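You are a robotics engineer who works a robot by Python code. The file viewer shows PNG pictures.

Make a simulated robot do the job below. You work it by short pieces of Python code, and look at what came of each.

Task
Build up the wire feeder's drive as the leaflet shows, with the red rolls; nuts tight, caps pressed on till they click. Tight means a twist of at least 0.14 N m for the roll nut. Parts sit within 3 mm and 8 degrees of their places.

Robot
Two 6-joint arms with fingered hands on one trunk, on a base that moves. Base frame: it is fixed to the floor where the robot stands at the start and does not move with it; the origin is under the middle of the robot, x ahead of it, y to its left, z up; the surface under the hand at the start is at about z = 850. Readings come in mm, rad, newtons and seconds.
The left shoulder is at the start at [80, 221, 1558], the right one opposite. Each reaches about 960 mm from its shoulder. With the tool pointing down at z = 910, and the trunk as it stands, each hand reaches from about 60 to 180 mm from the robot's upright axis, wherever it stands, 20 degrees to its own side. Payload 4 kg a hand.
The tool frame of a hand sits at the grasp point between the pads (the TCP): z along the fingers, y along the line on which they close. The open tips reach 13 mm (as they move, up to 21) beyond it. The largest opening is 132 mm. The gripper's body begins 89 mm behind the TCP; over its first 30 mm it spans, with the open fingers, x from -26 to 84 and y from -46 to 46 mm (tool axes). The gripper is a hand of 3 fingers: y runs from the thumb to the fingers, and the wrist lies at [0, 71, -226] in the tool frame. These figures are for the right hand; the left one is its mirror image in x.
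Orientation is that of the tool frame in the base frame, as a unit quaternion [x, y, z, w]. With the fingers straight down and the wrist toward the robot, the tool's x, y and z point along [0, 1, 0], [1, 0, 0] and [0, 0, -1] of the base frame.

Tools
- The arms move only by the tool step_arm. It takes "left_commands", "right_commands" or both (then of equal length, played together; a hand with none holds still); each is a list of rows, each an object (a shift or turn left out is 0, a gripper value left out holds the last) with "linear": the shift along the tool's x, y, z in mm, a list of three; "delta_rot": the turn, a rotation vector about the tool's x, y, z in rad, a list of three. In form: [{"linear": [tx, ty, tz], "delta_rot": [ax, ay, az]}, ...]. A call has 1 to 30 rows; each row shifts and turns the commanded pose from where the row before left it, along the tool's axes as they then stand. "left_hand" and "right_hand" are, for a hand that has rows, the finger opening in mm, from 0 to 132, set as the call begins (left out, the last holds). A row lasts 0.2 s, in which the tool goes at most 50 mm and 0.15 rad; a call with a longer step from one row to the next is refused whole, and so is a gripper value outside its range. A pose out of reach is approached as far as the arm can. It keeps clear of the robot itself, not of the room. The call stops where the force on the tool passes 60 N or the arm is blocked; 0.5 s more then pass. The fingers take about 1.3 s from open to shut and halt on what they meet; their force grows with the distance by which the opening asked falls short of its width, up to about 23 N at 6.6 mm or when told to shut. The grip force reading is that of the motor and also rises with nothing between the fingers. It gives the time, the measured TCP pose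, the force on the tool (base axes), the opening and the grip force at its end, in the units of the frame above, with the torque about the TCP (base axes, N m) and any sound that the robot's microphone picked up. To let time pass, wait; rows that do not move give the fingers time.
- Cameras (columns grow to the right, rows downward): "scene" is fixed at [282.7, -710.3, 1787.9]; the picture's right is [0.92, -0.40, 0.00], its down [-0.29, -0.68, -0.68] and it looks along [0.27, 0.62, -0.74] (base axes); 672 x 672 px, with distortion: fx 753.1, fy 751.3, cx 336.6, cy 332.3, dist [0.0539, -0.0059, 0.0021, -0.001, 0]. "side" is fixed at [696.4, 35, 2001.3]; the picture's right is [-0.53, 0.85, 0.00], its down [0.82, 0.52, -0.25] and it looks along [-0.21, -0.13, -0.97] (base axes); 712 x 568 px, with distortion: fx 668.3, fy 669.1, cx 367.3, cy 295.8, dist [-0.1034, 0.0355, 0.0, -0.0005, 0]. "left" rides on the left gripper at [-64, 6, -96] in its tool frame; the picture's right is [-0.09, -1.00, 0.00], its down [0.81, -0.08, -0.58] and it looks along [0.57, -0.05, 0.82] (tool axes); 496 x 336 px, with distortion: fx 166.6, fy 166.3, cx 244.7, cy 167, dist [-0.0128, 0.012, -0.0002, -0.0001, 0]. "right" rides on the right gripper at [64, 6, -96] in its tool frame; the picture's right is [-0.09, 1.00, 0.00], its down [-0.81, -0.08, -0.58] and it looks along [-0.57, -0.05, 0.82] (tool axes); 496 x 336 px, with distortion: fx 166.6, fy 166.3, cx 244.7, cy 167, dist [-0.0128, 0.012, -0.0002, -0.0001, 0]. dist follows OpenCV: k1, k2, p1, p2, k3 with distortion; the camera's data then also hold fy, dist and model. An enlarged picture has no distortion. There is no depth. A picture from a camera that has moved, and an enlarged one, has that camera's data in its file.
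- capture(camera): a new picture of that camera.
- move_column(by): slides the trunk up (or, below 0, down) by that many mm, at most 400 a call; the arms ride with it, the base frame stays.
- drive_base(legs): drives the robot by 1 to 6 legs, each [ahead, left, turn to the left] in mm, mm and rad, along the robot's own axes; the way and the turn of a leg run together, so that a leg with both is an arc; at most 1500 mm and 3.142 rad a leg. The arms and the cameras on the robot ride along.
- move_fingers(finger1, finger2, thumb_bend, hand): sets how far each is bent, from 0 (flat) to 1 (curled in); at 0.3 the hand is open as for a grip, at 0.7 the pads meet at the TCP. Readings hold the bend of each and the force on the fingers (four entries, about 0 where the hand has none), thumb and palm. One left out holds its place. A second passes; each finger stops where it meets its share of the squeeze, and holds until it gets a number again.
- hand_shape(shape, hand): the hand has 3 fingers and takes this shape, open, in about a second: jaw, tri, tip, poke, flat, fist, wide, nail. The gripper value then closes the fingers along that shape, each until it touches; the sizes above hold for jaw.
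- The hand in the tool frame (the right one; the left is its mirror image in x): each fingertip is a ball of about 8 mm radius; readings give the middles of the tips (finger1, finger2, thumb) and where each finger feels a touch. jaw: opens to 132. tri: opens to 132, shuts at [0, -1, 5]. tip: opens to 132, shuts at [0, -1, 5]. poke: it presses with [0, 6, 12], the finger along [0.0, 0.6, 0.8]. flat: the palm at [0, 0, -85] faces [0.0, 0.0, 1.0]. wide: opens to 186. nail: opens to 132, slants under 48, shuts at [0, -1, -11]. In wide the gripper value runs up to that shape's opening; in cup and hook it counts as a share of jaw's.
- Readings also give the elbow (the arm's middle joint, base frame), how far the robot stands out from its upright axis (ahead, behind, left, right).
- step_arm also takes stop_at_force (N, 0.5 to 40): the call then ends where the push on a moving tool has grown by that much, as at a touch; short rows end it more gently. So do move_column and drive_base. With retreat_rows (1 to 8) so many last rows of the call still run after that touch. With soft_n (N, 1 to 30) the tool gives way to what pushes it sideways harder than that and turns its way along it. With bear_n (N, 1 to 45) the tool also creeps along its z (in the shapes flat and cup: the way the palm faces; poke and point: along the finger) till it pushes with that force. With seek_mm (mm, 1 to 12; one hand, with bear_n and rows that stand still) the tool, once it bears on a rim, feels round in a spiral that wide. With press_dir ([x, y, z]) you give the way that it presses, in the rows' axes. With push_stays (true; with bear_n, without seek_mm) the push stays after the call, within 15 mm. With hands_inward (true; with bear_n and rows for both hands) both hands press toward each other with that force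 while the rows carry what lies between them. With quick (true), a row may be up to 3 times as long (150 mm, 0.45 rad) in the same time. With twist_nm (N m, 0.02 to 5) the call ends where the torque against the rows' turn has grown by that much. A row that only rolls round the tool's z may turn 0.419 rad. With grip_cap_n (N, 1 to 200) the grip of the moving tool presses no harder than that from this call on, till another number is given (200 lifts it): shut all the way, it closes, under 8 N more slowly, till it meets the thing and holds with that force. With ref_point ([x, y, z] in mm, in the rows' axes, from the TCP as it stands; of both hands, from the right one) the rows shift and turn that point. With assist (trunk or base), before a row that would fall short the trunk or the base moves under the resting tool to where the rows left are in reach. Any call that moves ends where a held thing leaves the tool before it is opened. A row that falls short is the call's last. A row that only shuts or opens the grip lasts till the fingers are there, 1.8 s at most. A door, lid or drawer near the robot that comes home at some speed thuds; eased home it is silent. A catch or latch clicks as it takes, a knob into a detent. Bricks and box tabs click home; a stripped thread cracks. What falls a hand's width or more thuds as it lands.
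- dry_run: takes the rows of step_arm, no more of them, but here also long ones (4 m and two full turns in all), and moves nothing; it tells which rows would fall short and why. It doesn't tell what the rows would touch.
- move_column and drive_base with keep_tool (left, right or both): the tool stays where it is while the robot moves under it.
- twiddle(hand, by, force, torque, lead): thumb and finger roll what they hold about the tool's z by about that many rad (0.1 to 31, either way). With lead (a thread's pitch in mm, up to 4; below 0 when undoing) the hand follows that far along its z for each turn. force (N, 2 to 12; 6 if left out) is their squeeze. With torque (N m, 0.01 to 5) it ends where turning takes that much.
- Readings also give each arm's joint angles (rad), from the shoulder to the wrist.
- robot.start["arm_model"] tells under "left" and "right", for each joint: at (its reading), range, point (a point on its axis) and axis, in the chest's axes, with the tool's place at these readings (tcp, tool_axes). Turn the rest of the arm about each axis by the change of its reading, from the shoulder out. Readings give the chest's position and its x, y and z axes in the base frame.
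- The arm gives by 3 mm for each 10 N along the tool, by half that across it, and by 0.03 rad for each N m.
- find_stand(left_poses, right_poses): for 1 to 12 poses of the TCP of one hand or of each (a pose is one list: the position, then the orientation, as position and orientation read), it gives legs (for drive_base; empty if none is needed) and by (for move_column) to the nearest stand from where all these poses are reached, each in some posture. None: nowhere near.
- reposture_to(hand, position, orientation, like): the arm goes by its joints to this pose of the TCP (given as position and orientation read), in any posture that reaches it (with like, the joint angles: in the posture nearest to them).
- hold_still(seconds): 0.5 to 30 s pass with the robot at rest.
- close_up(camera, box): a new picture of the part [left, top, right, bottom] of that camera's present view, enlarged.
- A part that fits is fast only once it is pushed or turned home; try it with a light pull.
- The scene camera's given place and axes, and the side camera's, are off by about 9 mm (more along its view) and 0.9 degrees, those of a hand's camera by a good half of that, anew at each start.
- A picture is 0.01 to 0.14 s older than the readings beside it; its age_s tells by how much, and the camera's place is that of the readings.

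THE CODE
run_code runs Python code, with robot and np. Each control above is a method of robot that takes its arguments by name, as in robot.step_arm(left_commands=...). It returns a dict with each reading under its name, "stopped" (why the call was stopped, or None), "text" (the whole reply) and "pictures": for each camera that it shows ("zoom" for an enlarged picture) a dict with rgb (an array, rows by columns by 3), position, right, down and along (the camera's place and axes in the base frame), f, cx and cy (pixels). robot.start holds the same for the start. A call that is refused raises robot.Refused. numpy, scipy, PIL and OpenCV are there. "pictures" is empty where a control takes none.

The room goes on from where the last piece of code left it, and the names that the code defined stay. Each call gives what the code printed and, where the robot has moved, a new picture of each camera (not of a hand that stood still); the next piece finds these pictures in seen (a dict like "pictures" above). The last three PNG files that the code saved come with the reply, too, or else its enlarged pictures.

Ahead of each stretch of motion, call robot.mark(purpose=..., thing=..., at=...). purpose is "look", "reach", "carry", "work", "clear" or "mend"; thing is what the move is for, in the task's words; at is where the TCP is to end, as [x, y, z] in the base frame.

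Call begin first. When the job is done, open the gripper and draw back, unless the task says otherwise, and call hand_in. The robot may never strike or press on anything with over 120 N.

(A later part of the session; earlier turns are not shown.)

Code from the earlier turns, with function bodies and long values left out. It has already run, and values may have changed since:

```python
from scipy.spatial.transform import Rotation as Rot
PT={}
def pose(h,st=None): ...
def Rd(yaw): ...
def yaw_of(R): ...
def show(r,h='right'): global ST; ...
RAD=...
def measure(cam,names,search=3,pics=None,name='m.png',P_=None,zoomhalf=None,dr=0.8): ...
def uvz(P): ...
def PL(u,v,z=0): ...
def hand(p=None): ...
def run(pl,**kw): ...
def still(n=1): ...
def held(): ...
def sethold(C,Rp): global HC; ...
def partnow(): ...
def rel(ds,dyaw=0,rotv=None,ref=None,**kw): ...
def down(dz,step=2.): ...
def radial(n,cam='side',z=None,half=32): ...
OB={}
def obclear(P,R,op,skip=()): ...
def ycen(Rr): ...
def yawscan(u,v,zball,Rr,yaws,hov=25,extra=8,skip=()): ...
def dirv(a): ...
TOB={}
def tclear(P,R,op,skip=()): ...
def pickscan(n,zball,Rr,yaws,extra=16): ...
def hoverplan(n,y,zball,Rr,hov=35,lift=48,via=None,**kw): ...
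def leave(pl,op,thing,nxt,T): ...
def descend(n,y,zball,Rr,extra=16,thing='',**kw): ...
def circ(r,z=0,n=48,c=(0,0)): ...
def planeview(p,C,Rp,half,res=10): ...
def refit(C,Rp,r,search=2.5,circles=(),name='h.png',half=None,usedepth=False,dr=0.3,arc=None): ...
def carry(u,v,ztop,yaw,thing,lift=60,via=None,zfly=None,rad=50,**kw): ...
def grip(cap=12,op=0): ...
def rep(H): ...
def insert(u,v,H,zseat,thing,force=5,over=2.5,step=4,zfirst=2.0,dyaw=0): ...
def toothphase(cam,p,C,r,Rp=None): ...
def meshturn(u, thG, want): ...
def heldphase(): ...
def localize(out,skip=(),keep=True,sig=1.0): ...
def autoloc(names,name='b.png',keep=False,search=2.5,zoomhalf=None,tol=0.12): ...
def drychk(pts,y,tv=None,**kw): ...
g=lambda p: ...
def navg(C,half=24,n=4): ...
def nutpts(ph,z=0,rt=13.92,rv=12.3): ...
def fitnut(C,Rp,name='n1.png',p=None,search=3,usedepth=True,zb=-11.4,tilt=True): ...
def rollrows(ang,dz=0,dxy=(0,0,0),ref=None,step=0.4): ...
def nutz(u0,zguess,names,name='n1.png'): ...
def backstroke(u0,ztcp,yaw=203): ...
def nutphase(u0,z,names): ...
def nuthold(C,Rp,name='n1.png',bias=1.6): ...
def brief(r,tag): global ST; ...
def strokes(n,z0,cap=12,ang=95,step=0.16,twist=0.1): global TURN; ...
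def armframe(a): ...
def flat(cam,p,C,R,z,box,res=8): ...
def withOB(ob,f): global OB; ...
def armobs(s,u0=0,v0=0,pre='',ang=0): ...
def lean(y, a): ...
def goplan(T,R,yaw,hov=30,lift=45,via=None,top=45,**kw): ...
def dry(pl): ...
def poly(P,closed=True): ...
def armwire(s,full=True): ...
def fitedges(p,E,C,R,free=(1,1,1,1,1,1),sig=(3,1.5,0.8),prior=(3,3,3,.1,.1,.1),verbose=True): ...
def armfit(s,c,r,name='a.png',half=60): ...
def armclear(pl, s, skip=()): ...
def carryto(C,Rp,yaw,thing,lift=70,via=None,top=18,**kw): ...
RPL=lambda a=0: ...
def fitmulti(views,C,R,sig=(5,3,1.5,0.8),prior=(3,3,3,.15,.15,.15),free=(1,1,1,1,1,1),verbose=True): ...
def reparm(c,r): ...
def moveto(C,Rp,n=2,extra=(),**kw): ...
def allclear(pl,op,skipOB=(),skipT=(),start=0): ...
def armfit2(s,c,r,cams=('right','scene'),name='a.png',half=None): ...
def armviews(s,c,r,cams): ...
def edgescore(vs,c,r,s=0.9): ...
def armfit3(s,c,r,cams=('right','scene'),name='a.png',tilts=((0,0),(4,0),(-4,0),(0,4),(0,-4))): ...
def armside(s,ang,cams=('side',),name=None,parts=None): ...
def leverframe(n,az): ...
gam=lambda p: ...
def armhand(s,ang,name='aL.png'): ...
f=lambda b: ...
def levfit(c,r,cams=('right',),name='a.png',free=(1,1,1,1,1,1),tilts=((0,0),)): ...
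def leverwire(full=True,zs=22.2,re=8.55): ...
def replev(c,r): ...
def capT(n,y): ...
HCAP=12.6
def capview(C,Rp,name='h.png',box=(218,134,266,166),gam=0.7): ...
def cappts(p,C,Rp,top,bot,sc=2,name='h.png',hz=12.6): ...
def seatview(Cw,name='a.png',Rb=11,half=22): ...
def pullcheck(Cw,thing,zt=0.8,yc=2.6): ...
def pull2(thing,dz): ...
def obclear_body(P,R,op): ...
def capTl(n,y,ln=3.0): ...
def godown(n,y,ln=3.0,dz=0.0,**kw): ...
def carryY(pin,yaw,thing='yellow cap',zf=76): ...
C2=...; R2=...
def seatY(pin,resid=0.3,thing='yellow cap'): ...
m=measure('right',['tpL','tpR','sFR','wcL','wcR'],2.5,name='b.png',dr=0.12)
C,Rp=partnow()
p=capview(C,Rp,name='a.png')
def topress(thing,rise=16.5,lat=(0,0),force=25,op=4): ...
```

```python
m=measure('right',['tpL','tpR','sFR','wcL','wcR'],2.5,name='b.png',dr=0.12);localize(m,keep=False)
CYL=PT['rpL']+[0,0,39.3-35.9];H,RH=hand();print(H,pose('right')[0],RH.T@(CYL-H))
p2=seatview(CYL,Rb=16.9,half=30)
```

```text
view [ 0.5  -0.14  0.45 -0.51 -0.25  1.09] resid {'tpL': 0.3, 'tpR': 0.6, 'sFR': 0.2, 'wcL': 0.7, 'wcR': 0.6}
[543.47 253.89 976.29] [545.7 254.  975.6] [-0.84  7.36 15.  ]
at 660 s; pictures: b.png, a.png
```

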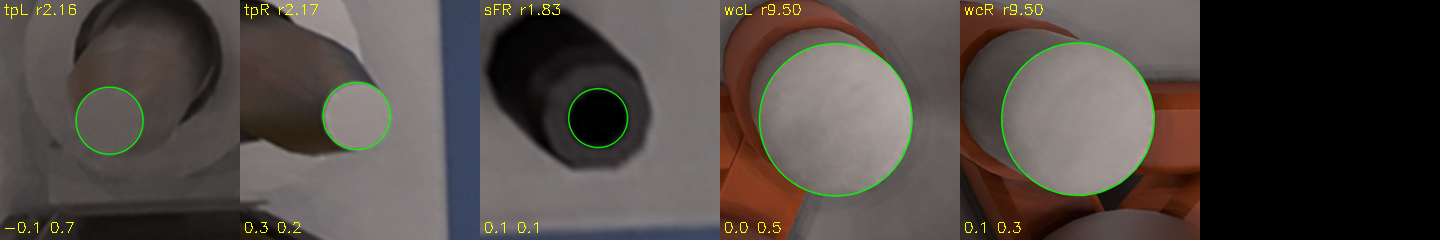

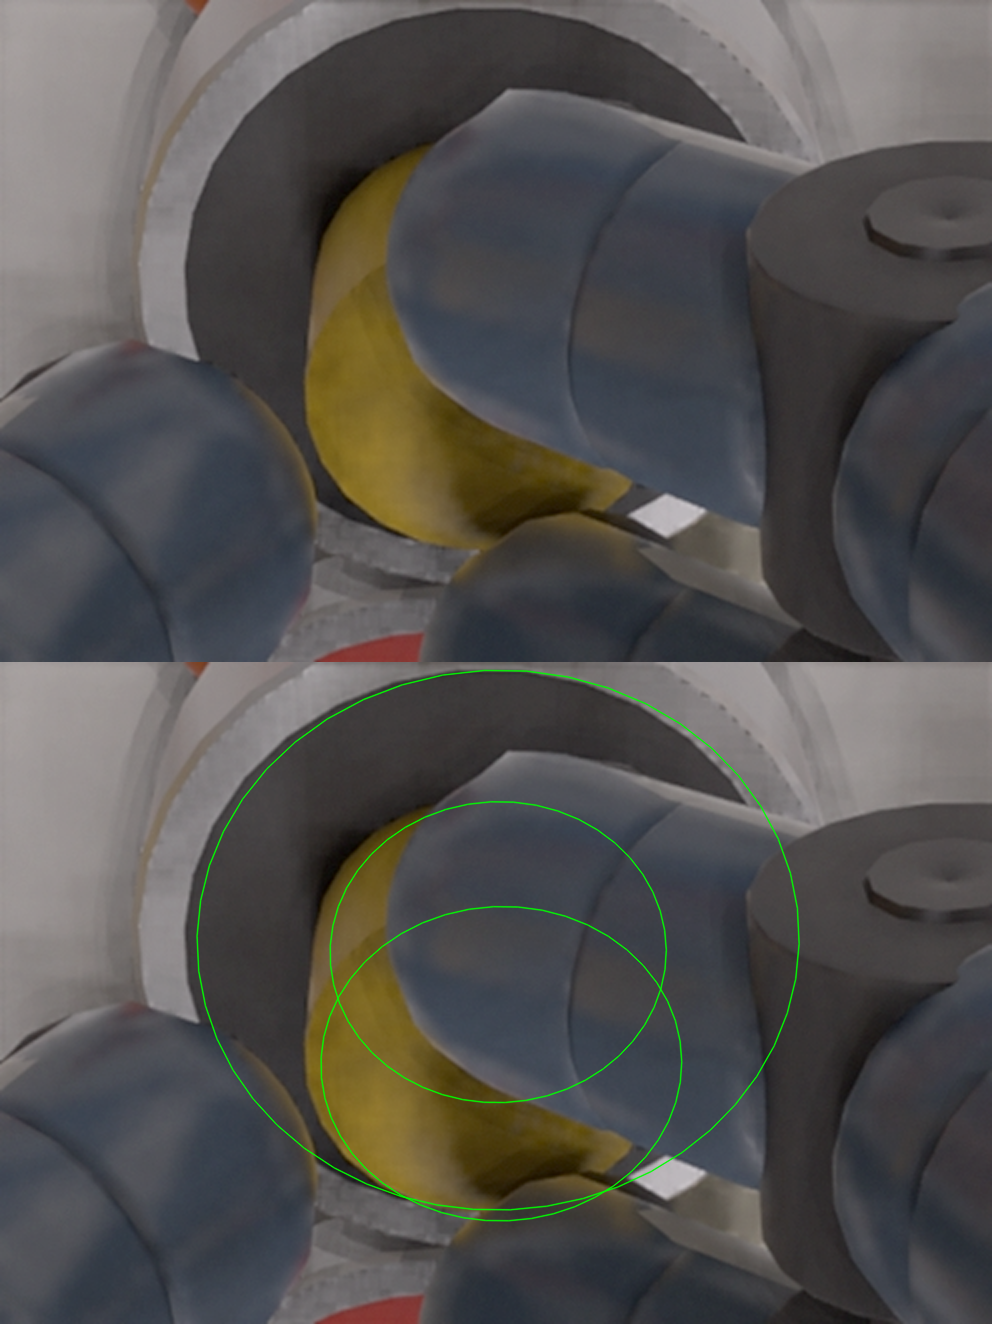

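```python
def pull3(thing,d):
    robot.mark(purpose='work',thing=thing,at=list(pose('right')[0]+d))
    rel([[0,0,0],[d[0],d[1],d[2]*0.4],[0,0,d[2]*0.6]],right_hand=21)
    show(robot.step_arm(right_commands=still(1),right_hand=0,grip_cap_n=9))
    return rel(down(-5,1),stop_at_force=3)
d=RH@[-0.3,2.5,0];d[2]=-11.5
r_=pull3('yellow cap',d)
m=measure('right',['tpL','tpR','sFR','wcL','wcR'],2.5,name=None,dr=0.12);localize(m,keep=False)
p2=seatview(CYL,Rb=16.9,half=30)
```

```text
t 662.9 stopped: None | P [544.1 249.3 962.8] yaw -79.7 tilt [-0.11 -0.01 -0.  ] | F [0.3, 0.0, 0.5] T [-0.03, 0.03, 0.02] | open 19.9 grip 0.2
   tips [[12.4, 18.2, 4.7], [-12.7, 17.9, 5.2], [0.0, -20.6, 3.2]] ff [0.0, 0.0, 0.0, 0.0, 0.0, 0.0] q [-1.005, 0.255, 0.0, 1.307, 0.518, -1.07, 2.258]
   >> right joints allow a turn about the tool's z of: [0.524, -5.411]
t 663.9 stopped: None | P [544.7 250.1 962.1] yaw -79.7 tilt [-0.11 -0.01 -0.  ] | F [-1.2, 0.2, 0.5] T [0.02, 0.02, 0.01] | open 9.6 grip 6.4
   tips [[12.3, 13.3, 6.5], [-11.9, 11.5, 5.3], [-0.1, -14.1, 3.8]] ff [3.5, 2.3, 0.0, 0.1, 5.6, 0.1] q [-1.004, 0.257, 0.0, 1.302, 0.52, -1.068, 2.257]
   >> right_touch: [[6.8, 9.1, 4.3], [-5.8, 8.8, 5.0], [1.5, -6.2, 3.3]] | right joints allow a turn about the tool's z of: [0.524, -5.411]
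t 665.5 stopped: stopped in row 5 (right hand): the force on the tool changed by as much as was asked; the commanded pose now lies on the row's line, as far along as the tool got | P [545.5 250.  962.8] yaw -79.7 tilt [-0.11 -0.01 -0.  ] | F [-1.4, -0.7, -2.2] T [0.01, -0.01, 0.01] | open 10.0 grip 8.7
   tips [[12.3, 13.3, 6.5], [-12.5, 11.5, 4.8], [0.0, -12.5, 4.8]] ff [4.7, 4.1, 0.0, 0.0, 8.2, 0.0] q [-1.002, 0.255, 0.0, 1.307, 0.52, -1.072, 2.257]
   >> right_touch: [[7.1, 9.6, 5.8], [-6.0, 9.3, 5.3], [1.1, -7.2, 4.5]] | right joints allow a turn about the tool's z of: [0.524, -5.411] | stopped in row 5 (right hand): the force on the tool changed by as much as was asked; the commanded pose now lies on the row's line, as far along as the tool got
view [ 0.54 -0.29  0.23  0.93  0.52  0.09] resid {'tpL': 0.2, 'tpR': 0.9, 'sFR': 0.8, 'wcL': 0.2, 'wcR': 0.5}
at 666 s; pictures: scene, right, side, a.png
```

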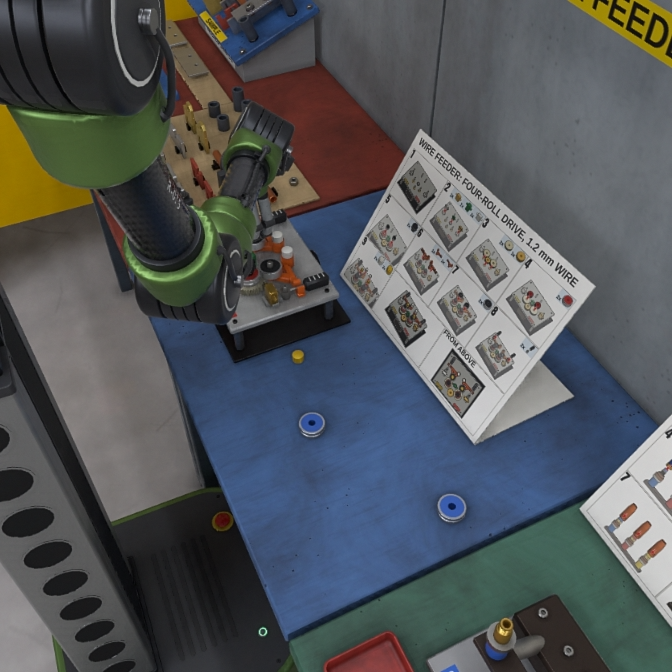

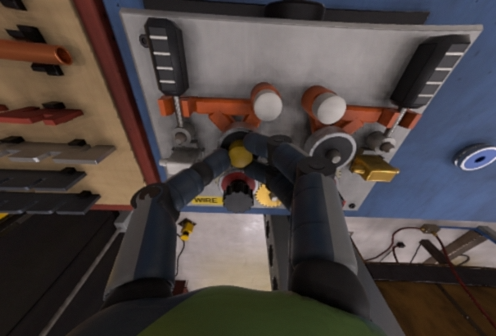

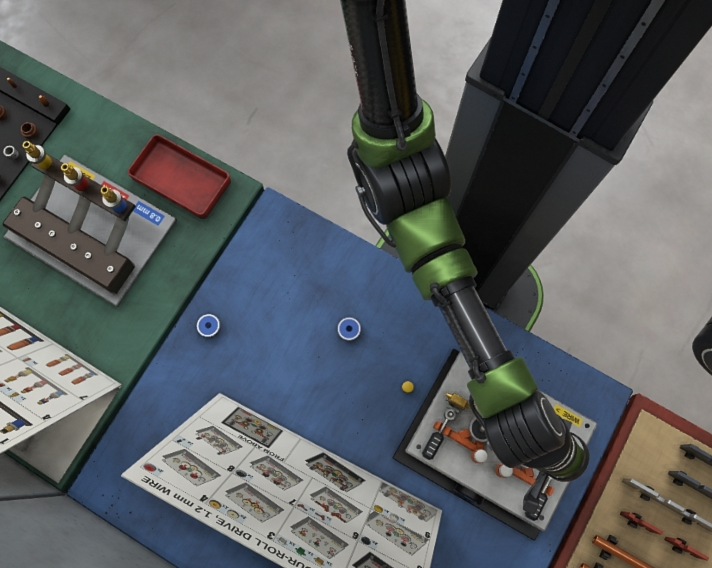

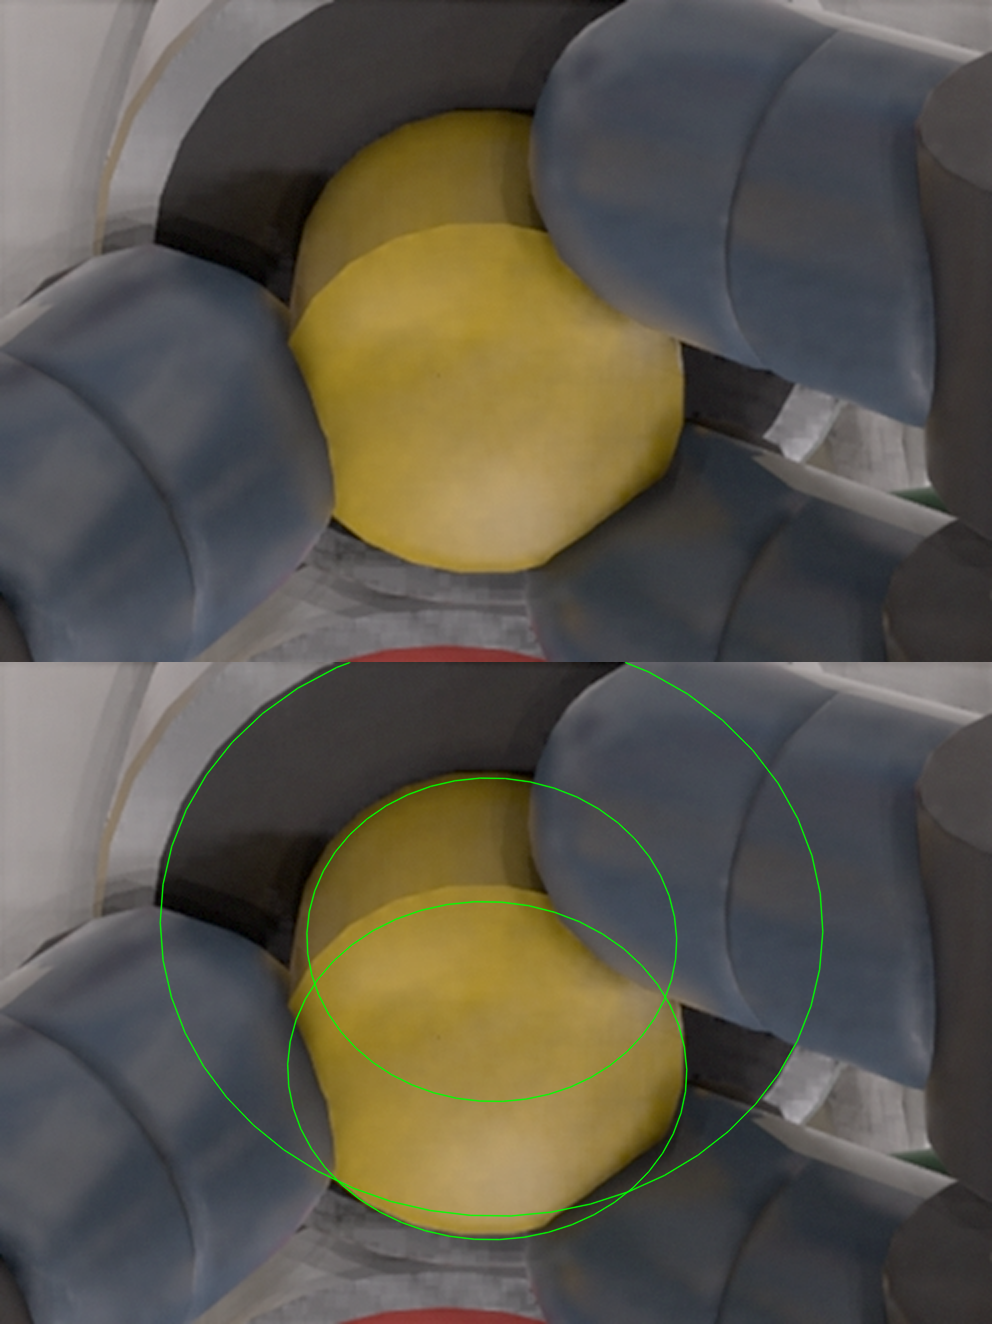

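```python
OB['yL']=('c',-39.5,20.1,9.45,26.7,39.4);PT['ycL']=CYL.copy();RAD['ycL']=9.42
y=-31;T,R=capTl('yc1',y,1.5)
print(min(tclear(T+[0,0,h],R,25,('yc1',)) for h in range(0,80,5)),min(obclear(T+[0,0,h],R,25) for h in range(0,80,5)),obclear_body(T,R,25))
pl=goplan(T,R,y,hov=28,lift=36,via=[np.r_[T[0],T[1]+20,996]],top=75,rad=40,d1=85);dry(pl)
allclear(pl,23,skipOB=('yL','L_pin','prL'))
off=pose('right')[0]-hand()[0]
print([(uvz(P-off).round().tolist(),tclear(P-off,Rr,23)[0],obclear(P-off,Rr,23),obclear_body(P-off,Rr,23)[0]) for P,Rr in zip(pl['Ps'],pl['Rs'])])
```

```text
(9.6, 'plate') (30.8, 'nzR') (10.6, 'R_f2', 3)
plan right: 12 rows, L 322, tilt max 0 deg, worst margin (np.float64(0.14), 5, 7), ik err 0.0, q end [-0.61  0.    0.    1.41  0.66 -1.7   1.13]
12 every row is in reach
clear: plate (5.6, 'nzC') 0 table (15.2, 'plate') 12 [5.6, 9.0, 12.8, 13.6, 18.8, 18.9, 21.6, 22.0, 23.2]
[([-42.0, 19.0, 42.0], 28.9, (2.2, 'prL'), 73.4), ([-42.0, 19.0, 60.0], 46.8, (10.7, 'yL'), 91.0), ([-22.0, 18.0, 76.0], 62.8, (21.6, 'nutL'), 99), ([8.0, 16.0, 77.0], 63.6, (20.9, 'nutR'), 99), ([37.0, 15.0, 76.0], 62.9, (21.4, 'nutR'), 99), ([67.0, 13.0, 76.0], 62.1, (15.9, 'nutR'), 99), ([97.0, 11.0, 75.0], 61.4, (29.1, 'nutR'), 99), ([126.0, 9.0, 74.0], 60.8, (32.1, 'gdR'), 99), ([154.0, 8.0, 65.0], 56.1, (37.5, 'nzR'), 99), ([168.0, 7.0, 32.0], 36.4, (34.3, 'nzR'), 94.6), ([169.0, 7.0, 0.0], 22.7, (31.3, 'nzR'), 63.6), ([169.0, 7.0, -18.0], 17.6, (31.7, 'nzR'), 46.0), ([169.0, 7.0, -28.0], 15.2, (31.5, 'nzR'), 36.2)]
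at 666 s; pictures: scene, side
```

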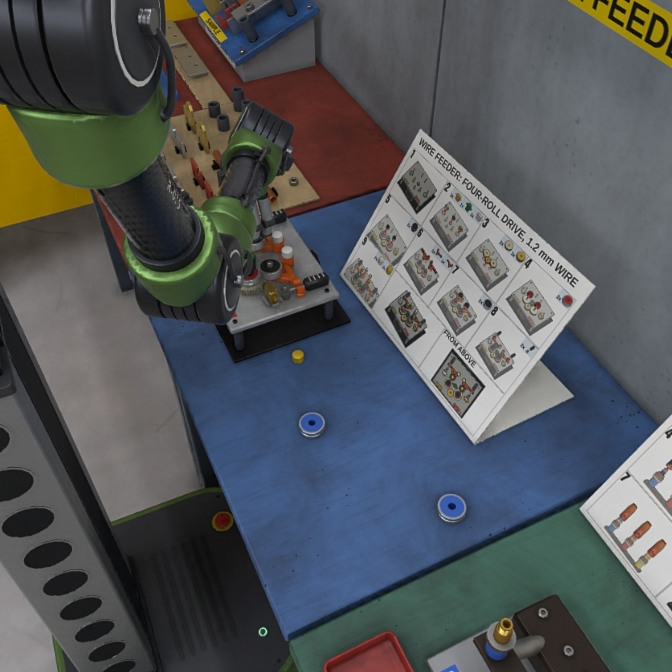

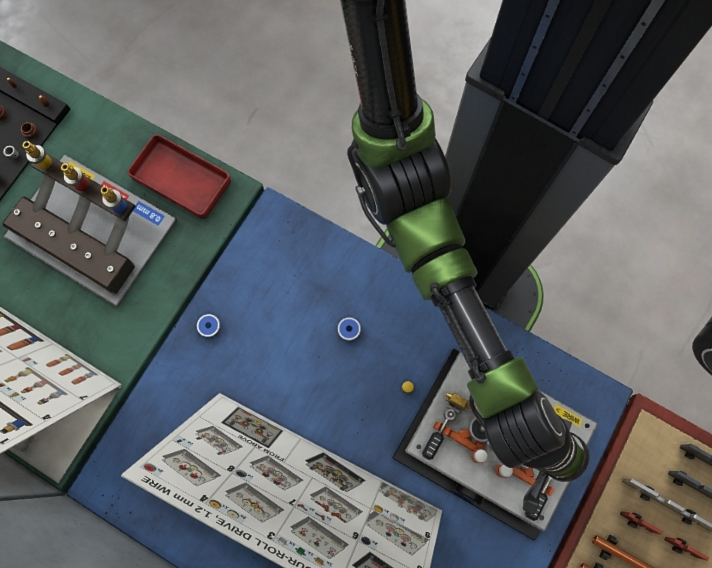

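```python
m2=measure('right',['rpR'],1.5,name='c.png',dr=0.1);print(uvz(m2['rpR'][3]),m2['rpR'][4],uvz(PT['rpR']))
leave(pl,23,'yellow cap','yellow cap',T)
m=measure('right',['yc1','blue1','blue2','sFR','tpR'],3,name='b.png',dr=0.15)
```

```text
[38.97 19.91 35.9 ] 2.960332399848421 [38.79 19.91 35.9 ]
t 666.9 stopped: None | P [546.  250.4 963. ] yaw -79.7 tilt [-0.11 -0.01 -0.  ] | F [-0.8, 0.0, -0.4] T [0.0, 0.01, -0.01] | open 22.1 grip 0.0
   tips [[11.9, 19.6, 5.7], [-11.8, 18.1, 5.0], [-0.3, -19.5, 4.5]] ff [0.0, 0.1, 0.1, 0.0, 0.0, 0.1] q [-1.002, 0.257, 0.0, 1.306, 0.518, -1.072, 2.257]
   >> right joints allow a turn about the tool's z of: [0.524, -5.411]
t 669.7 stopped: None | P [539.7  37.8 893.4] yaw -31.3 tilt [1.42 0.27 0.  ] | F [0.4, 0.4, 0.6] T [0.01, -0.02, 0.01] | open 22.2 grip 0.1
   tips [[11.9, 19.6, 5.7], [-11.8, 18.1, 5.0], [-0.3, -19.5, 4.5]] ff [0.1, 0.0, 0.1, 0.0, 0.0, 0.0] q [-0.623, -0.007, 0.0, 1.424, 0.66, -1.691, 1.15]
   >> right joints allow a turn about the tool's z of: [1.571, -0.698]
at 670 s; pictures: scene, right, side, c.png, b.png
```

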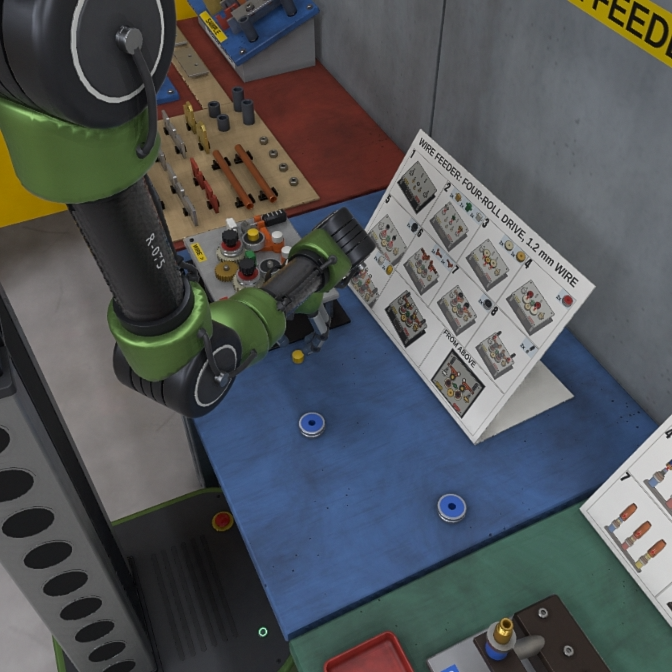

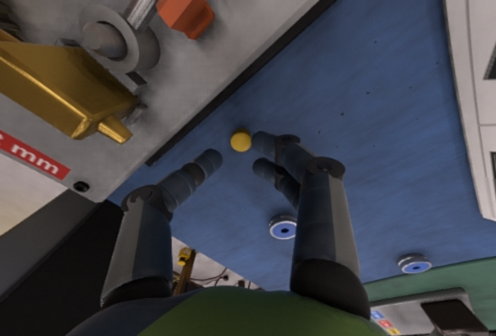

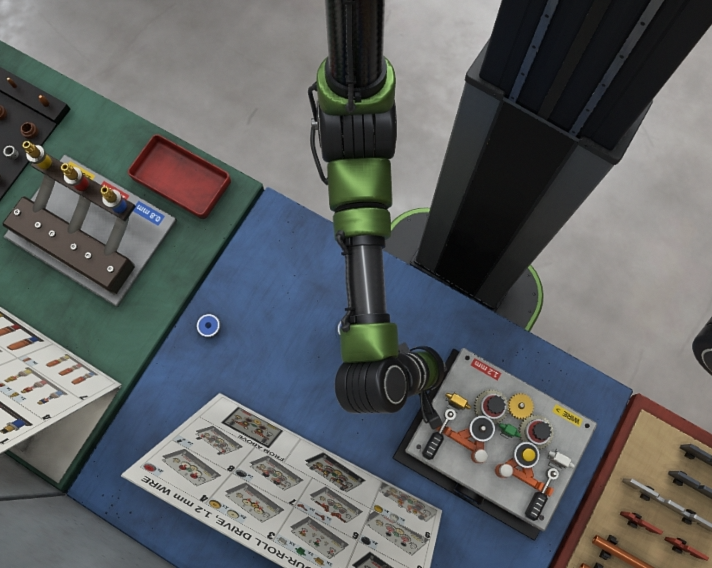

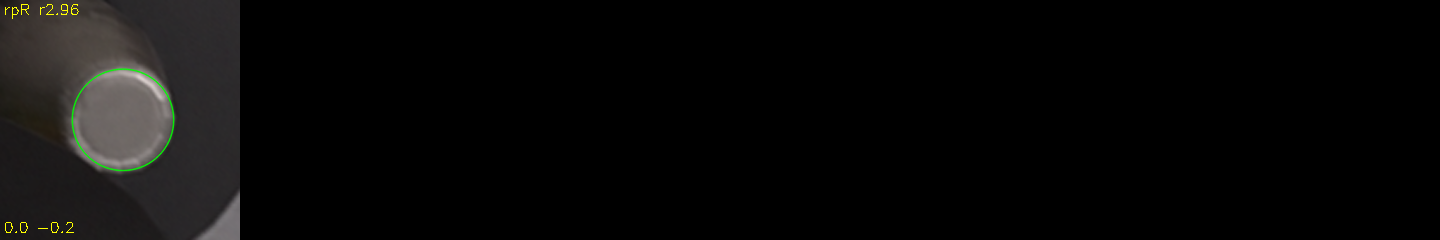

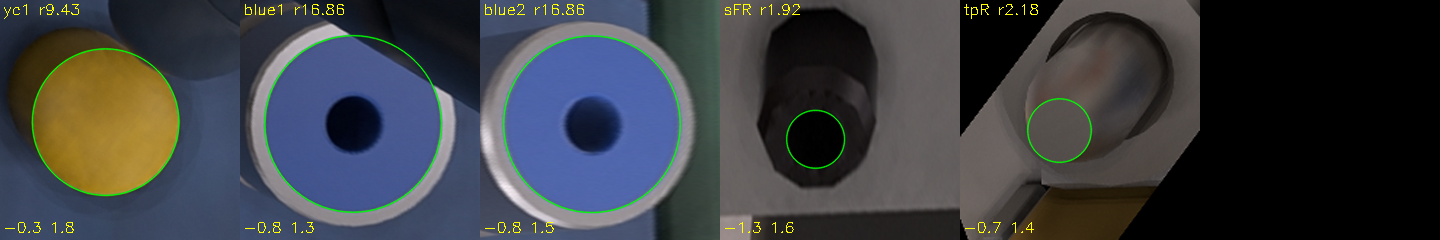

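```python
localize(m,keep=False)
PT['rpR']=PL(38.9,19.9,35.9)
godown('yc1',-31,ln=1.5,dz=-0.3,stop_at_force=4,right_hand=27)
m=measure('right',['yc1','blue1','blue2','sFR'],3,name='b.png',dr=0.15)
localize(m,keep=False);H,RH=hand();print(H,RH.T@(PT['yc1']-H),RH.T@(m['yc1'][3]-H))
```

```text
dropped yc1
view [ 1.22  0.46  0.5  -0.03  1.06  0.06] resid {'blue1': 0.4, 'blue2': 0.5, 'sFR': 2.9, 'tpR': 0.3}
[538.5   37.17 894.65] [538.28  37.36 865.56]
plan right: 3 rows, L 29, tilt max 0 deg, worst margin (np.float64(0.34), 5, 0), ik err 0.0, q end [-0.62  0.02  0.    1.3   0.65 -1.62  1.08]
t 671.4 stopped: None | P [539.8  36.9 865. ] yaw -30.8 tilt [1.79 0.1  0.  ] | F [0.7, -0.6, 2.5] T [-0.02, -0.04, 0.05] | open 27.0 grip 0.1
   tips [[12.6, 22.0, 5.1], [-11.7, 20.5, 4.4], [0.0, -22.8, 4.2]] ff [0.1, 1.9, 0.1, 0.0, 0.0, 0.1] q [-0.621, 0.017, 0.0, 1.307, 0.656, -1.621, 1.082]
   >> right_touch: [-, [-16.8, 19.8, 13.9], -] | right joints allow a turn about the tool's z of: [1.571, -4.363]
dropped yc1
view [ 0.72 -0.11  0.32 -0.36  0.66  0.8 ] resid {'blue1': 0.3, 'blue2': 0.2, 'sFR': 0.1}
[538.66  37.05 865.43] [0.14 1.9  0.89] [0.78 1.11 0.92]
at 671 s; pictures: scene, right, side, b.png
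```

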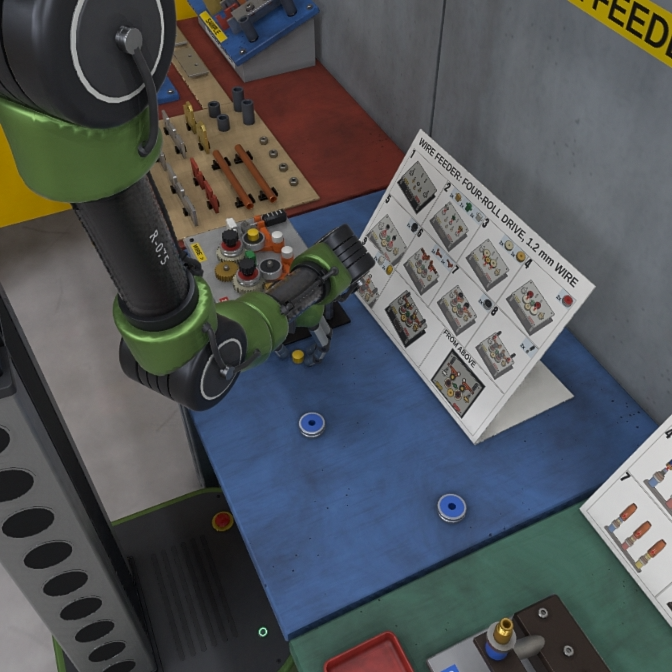

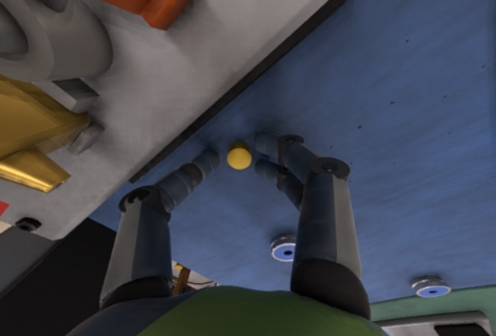

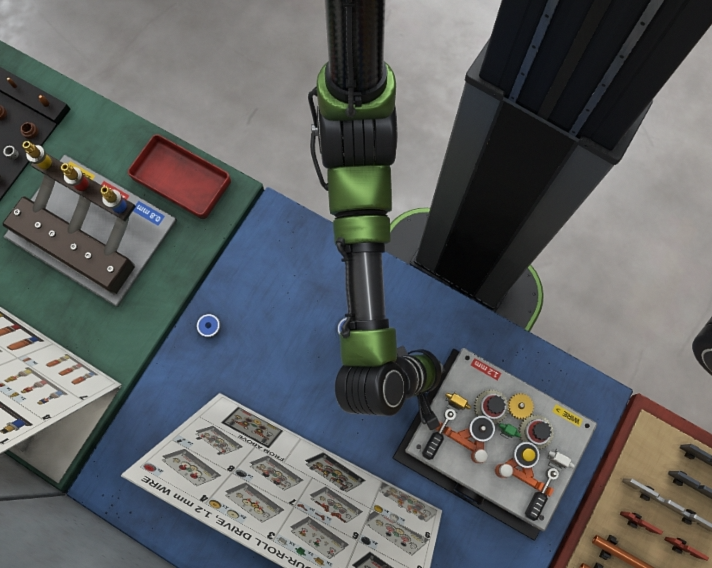

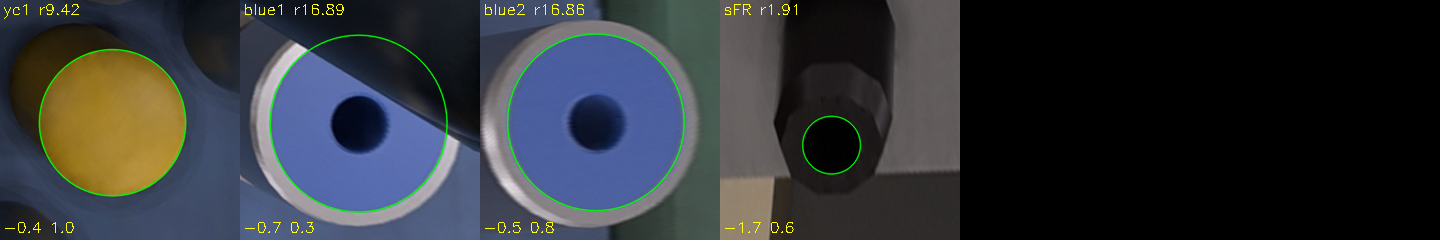

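```python
r_=grip(14)
C=refit(PT['yc1'].copy(),np.eye(3),9.45,search=3,circles=[(9.45,-12.6)],name='h.png',half=28,dr=0.15)
H,RH=hand();print(C,RH.T@(C-H))
sethold(C,np.eye(3));TOB.pop('yc1')
pl=carryY(PT['rpR'],-78)
for y in (-65,-70,-75,-80,-85,-90):
    c,r=held();R=Rd(y);T=PL(38.9,19.9,39.3)-R@c
    print(y,[obclear(T+[0,0,h],R,o,('R_pin','prR')) for h,o in ((1.5,12),(1.5,20),(0,21))])
```

```text
t 672.6 stopped: None | P [539.6  36.6 864.6] yaw -30.9 tilt [1.69 0.04 0.  ] | F [0.0, 0.1, 0.7] T [-0.02, -0.01, 0.01] | open 11.0 grip 14.2
   tips [[12.0, 13.2, 5.2], [-12.3, 13.9, 5.1], [-0.3, -12.9, 2.7]] ff [6.2, 6.5, 0.0, 0.1, 10.9, 0.0] q [-0.621, 0.017, 0.0, 1.306, 0.654, -1.621, 1.082]
   >> right_touch: [[7.4, 9.1, 4.8], [-8.8, 9.8, 6.5], [0.0, -5.8, 4.3]] | right joints allow a turn about the tool's z of: [1.571, -4.363]
held: shift 0.54 -0.43  r 9.39 (9.45)
[540.91  35.78 864.52] [0.18 3.5  0.78]
plan right: 11 rows, L 269, tilt max 0 deg, worst margin (np.float64(0.18), 5, 2), ik err 0.0, q end [-0.88  0.06  0.    1.58  0.57 -1.19  2.15]
11 every row is in reach
clear: plate (8.2, 'R_pin') 11 table (11.4, 'plate') 0 [31.7, 31.8, 31.3, 31.4, 32.0, 32.6, 32.8, 33.8, 34.4]
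[([171.0, 10.0, -58.0], 11.4, 31.7, 10.4), ([171.0, 10.0, -39.0], 13.4, 31.4, 27.5), ([172.0, 10.0, -5.0], 24.5, 32.8, 59.9), ([173.0, 10.0, 34.0], 42.3, 39.3, 97.7), ([169.0, 10.0, 57.0], 55.9, 42.9, 99), ([151.0, 11.0, 73.0], 62.6, 41.1, 99), ([127.0, 13.0, 75.0], 63.0, 34.1, 99), ([103.0, 15.0, 75.0], 62.1, 33.6, 99), ([79.0, 17.0, 75.0], 62.1, 23.9, 99), ([54.0, 19.0, 73.0], 60.4, 21.1, 99), ([39.0, 20.0, 64.0], 51.3, 11.8, 95.4), ([39.0, 20.0, 54.0], 40.4, 8.2, 84.7)]
-65 [(7.1, 'nzC'), (4.0, 'gdC'), (2.7, 'gdC')]
-70 [(7.5, 'gdC'), (4.2, 'gdC'), (3.0, 'gdC')]
-75 [(7.3, 'rollR'), (4.8, 'gdC'), (3.7, 'gdC')]
-80 [(6.3, 'rollR'), (5.8, 'gdC'), (4.8, 'gdC')]
-85 [(5.4, 'rollR'), (6.6, 'rollR'), (5.9, 'rollR')]
-90 [(4.6, 'rollR'), (5.5, 'rollR'), (4.6, 'rollR')]
at 673 s; pictures: scene, right, side, h.png
```

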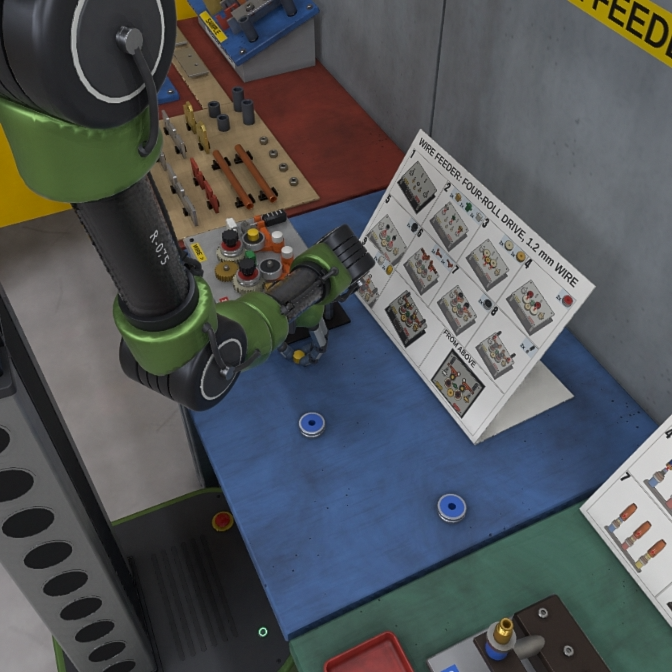

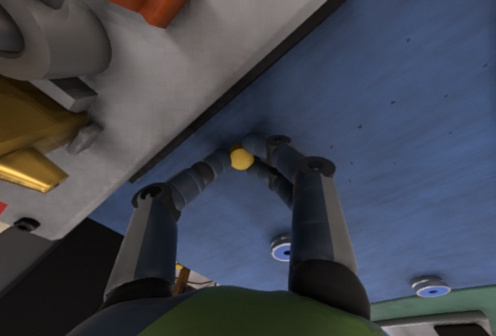

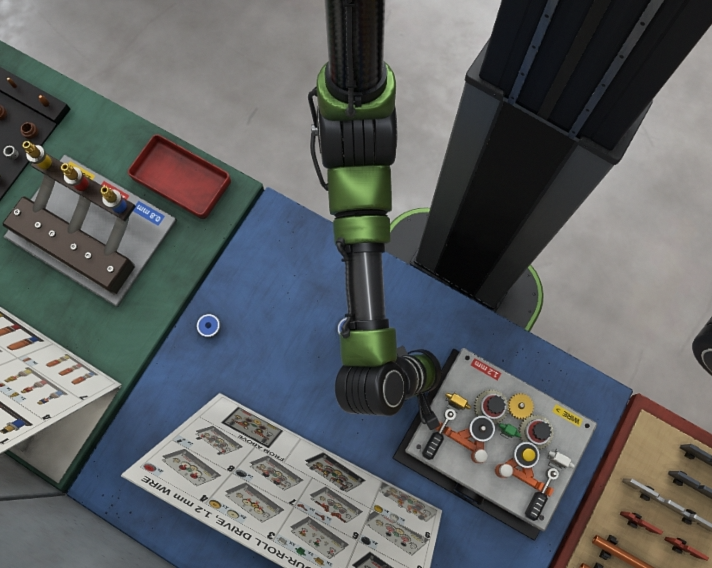

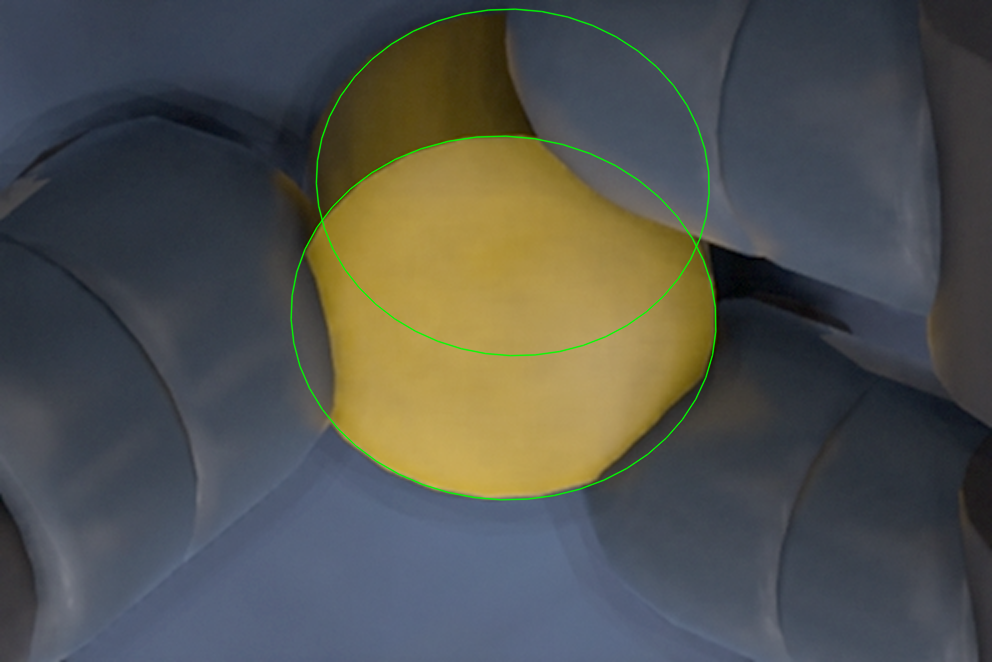

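```python
sethold(C,Rot.from_rotvec([np.radians(1.7),0,0]).as_matrix())   # the caps settle square to the hand once lifted
pl=carryY(PT['rpR'],-83)
robot.mark(purpose='carry',thing='yellow cap',at=list(pl['T']))
run(pl)
m=measure('right',['tpL','tpR','sFL','sFR','shP','wcL','wcR','ycL'],2.5,name='b.png',dr=0.12)
C,Rp=partnow();p=capview(C,Rp)
```

```text
plan right: 12 rows, L 269, tilt max 0 deg, worst margin (np.float64(0.18), 5, 2), ik err 0.0, q end [-0.89  0.07  0.    1.57  0.53 -1.17  2.25]
12 every row is in reach
clear: plate (7.7, 'nutR') 12 table (11.4, 'plate') 0 [31.7, 31.8, 31.3, 31.4, 32.0, 32.4, 32.8, 33.5, 34.2]
[([171.0, 10.0, -58.0], 11.4, 31.7, 10.4), ([171.0, 10.0, -39.0], 13.2, 31.4, 26.9), ([172.0, 10.0, -7.0], 23.8, 32.8, 57.6), ([173.0, 10.0, 31.0], 41.0, 38.4, 95.3), ([171.0, 10.0, 53.0], 53.2, 42.3, 99), ([158.0, 11.0, 69.0], 61.4, 42.4, 99), ([138.0, 12.0, 75.0], 63.4, 37.0, 99), ([117.0, 14.0, 75.0], 62.5, 33.6, 99), ([96.0, 15.0, 75.0], 62.4, 32.2, 99), ([74.0, 17.0, 75.0], 62.4, 23.2, 99), ([53.0, 19.0, 73.0], 60.6, 21.4, 99), ([39.0, 20.0, 64.0], 51.3, 10.7, 95.6), ([39.0, 20.0, 54.0], 40.8, 7.7, 85.4)]
t 675.5 stopped: None | P [546.5 172.3 976.9] yaw -83.0 tilt [-0.14  0.34  0.  ] | F [-0.1, -0.4, -0.3] T [0.0, -0.01, 0.03] | open 11.2 grip 14.3
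   tips [[12.0, 13.2, 5.2], [-12.3, 14.3, 4.6], [-0.3, -12.9, 2.7]] ff [7.8, 7.3, 0.0, 0.1, 12.3, 0.0] q [-0.902, 0.073, 0.0, 1.578, 0.52, -1.173, 2.265]
   >> right_touch: [[7.3, 8.5, 3.8], [-7.1, 9.7, 4.5], [0.5, -5.0, 2.8]] | right joints allow a turn about the tool's z of: [0.524, -1.396]
at 676 s; pictures: scene, right, side, b.png, h.png
```

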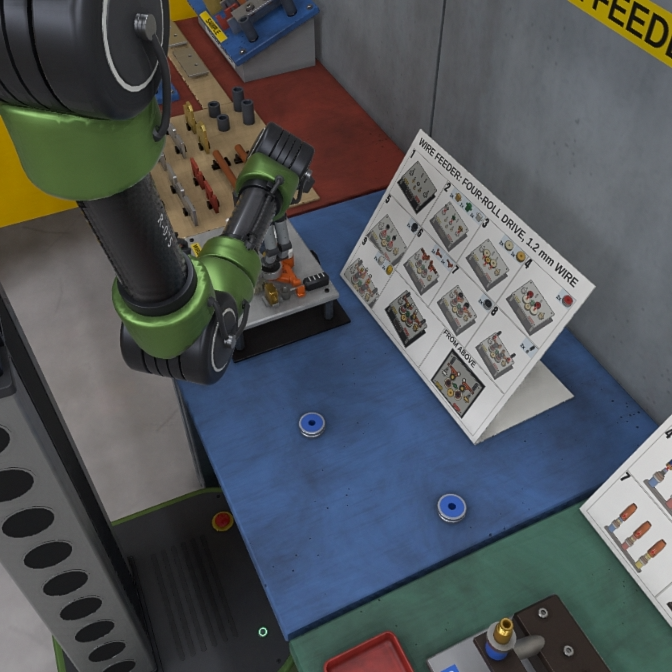

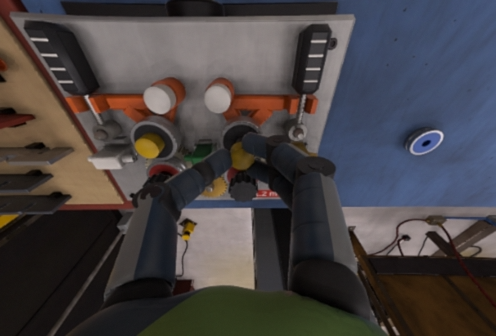

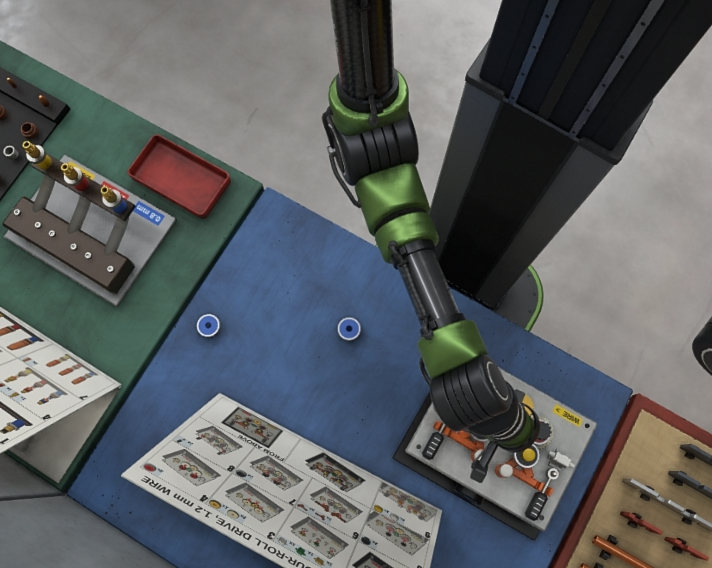

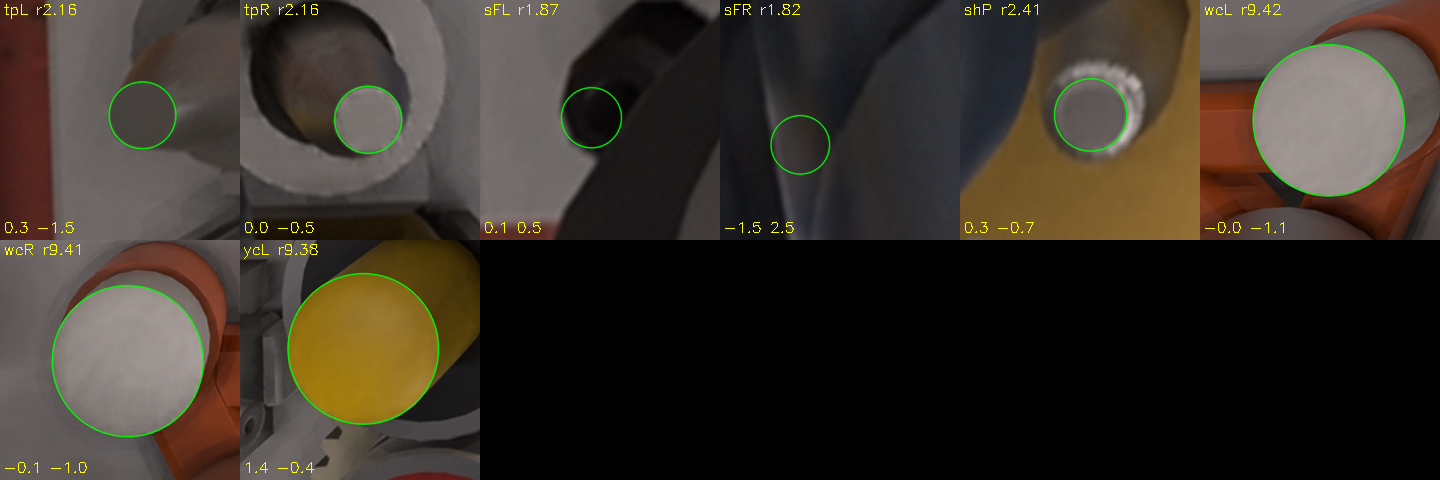

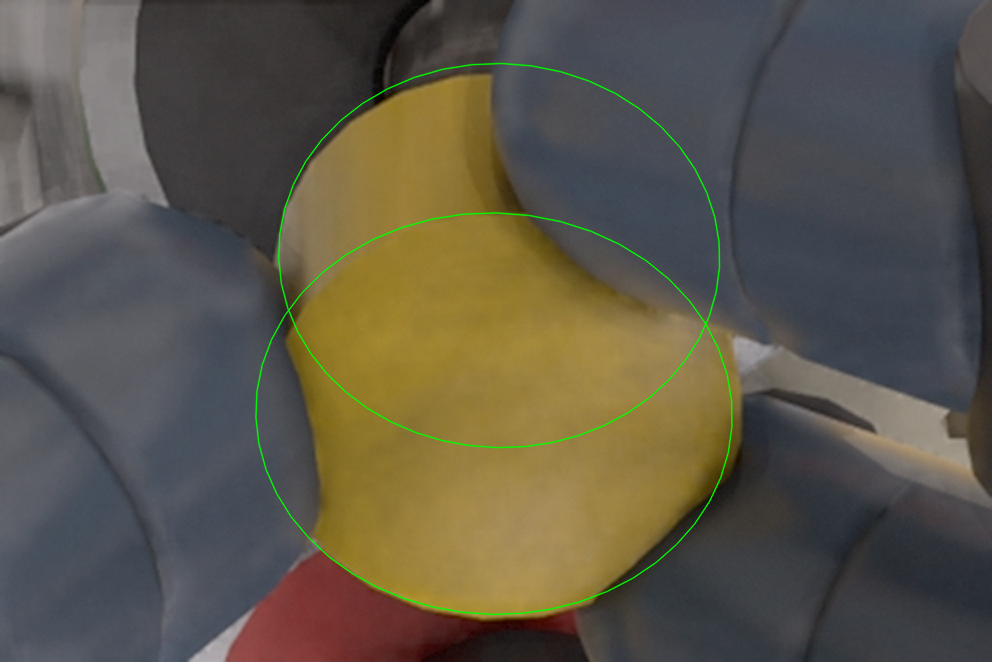

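```python
localize(m,skip=['sFL','sFR','ycL'],keep=False)
C,Rp=partnow()
C2,R2=cappts(p,C,Rp,[(743,415),(320,543),(370,585),(440,612),(500,620),(570,608),(300,315)],[(276,255),(287,205),(312,160),(355,118),(420,85),(480,74)])
sethold(C2,R2);rep(12.6);print(np.degrees(R2[:2,2]),uvz(PT['rpR']))
r_=seatY(PT['rpR'],resid=0.4)
m=measure('right',['tpL','tpR','wcL','wcR'],2.5,name=None,dr=0.12);localize(m,keep=False)
rep(12.6);C,Rp=partnow();p=capview(C,Rp,name='a.png');print(held()[0])
```

```text
view [-0.75  0.11 -0.66 -0.03  0.19 -1.27] resid {'tpL': 0.4, 'tpR': 0.4, 'shP': 0.7, 'wcL': 0.1, 'wcR': 0.8}
cap fit [-0.22 -0.45 -0.34  2.78  1.94] res [-0.3  0.9 -0.1  0.1 -0.5  1.  -0.1 -0.2 -0.4 -0.3  0.   0.5  1. ]
top [39.55 18.58 53.14] bottom [38.97 18.11 40.57]
[ 2.23 -2.55] [38.9 19.9 35.9]
t 677.6 stopped: None | P [548.9 172.9 963.3] yaw -83.0 tilt [-1.3  -1.34 -0.  ] | F [-1.2, 0.0, 0.2] T [-0.02, 0.01, -0.02] | open 11.2 grip 14.0
   tips [[12.0, 13.2, 5.2], [-12.3, 14.3, 4.6], [-0.3, -12.9, 2.7]] ff [7.4, 8.1, 0.0, 0.0, 12.2, 0.1] q [-0.918, 0.079, 0.0, 1.536, 0.487, -1.133, 2.258]
   >> right_touch: [[7.2, 9.2, 4.0], [-7.1, 9.8, 3.7], [-0.4, -4.9, 3.6]] | right joints allow a turn about the tool's z of: [0.524, -1.571]
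view [ 0.16  0.86  0.78 -1.18 -0.39  0.04] resid {'tpL': 0.5, 'tpR': 0.5, 'wcL': 0.7, 'wcR': 0.3}
top [38.49 20.77 40.27] bottom [38.17 20.66 27.68]
[-0.09  3.92  1.12]
at 678 s; pictures: scene, right, side, h.png, a.png
```

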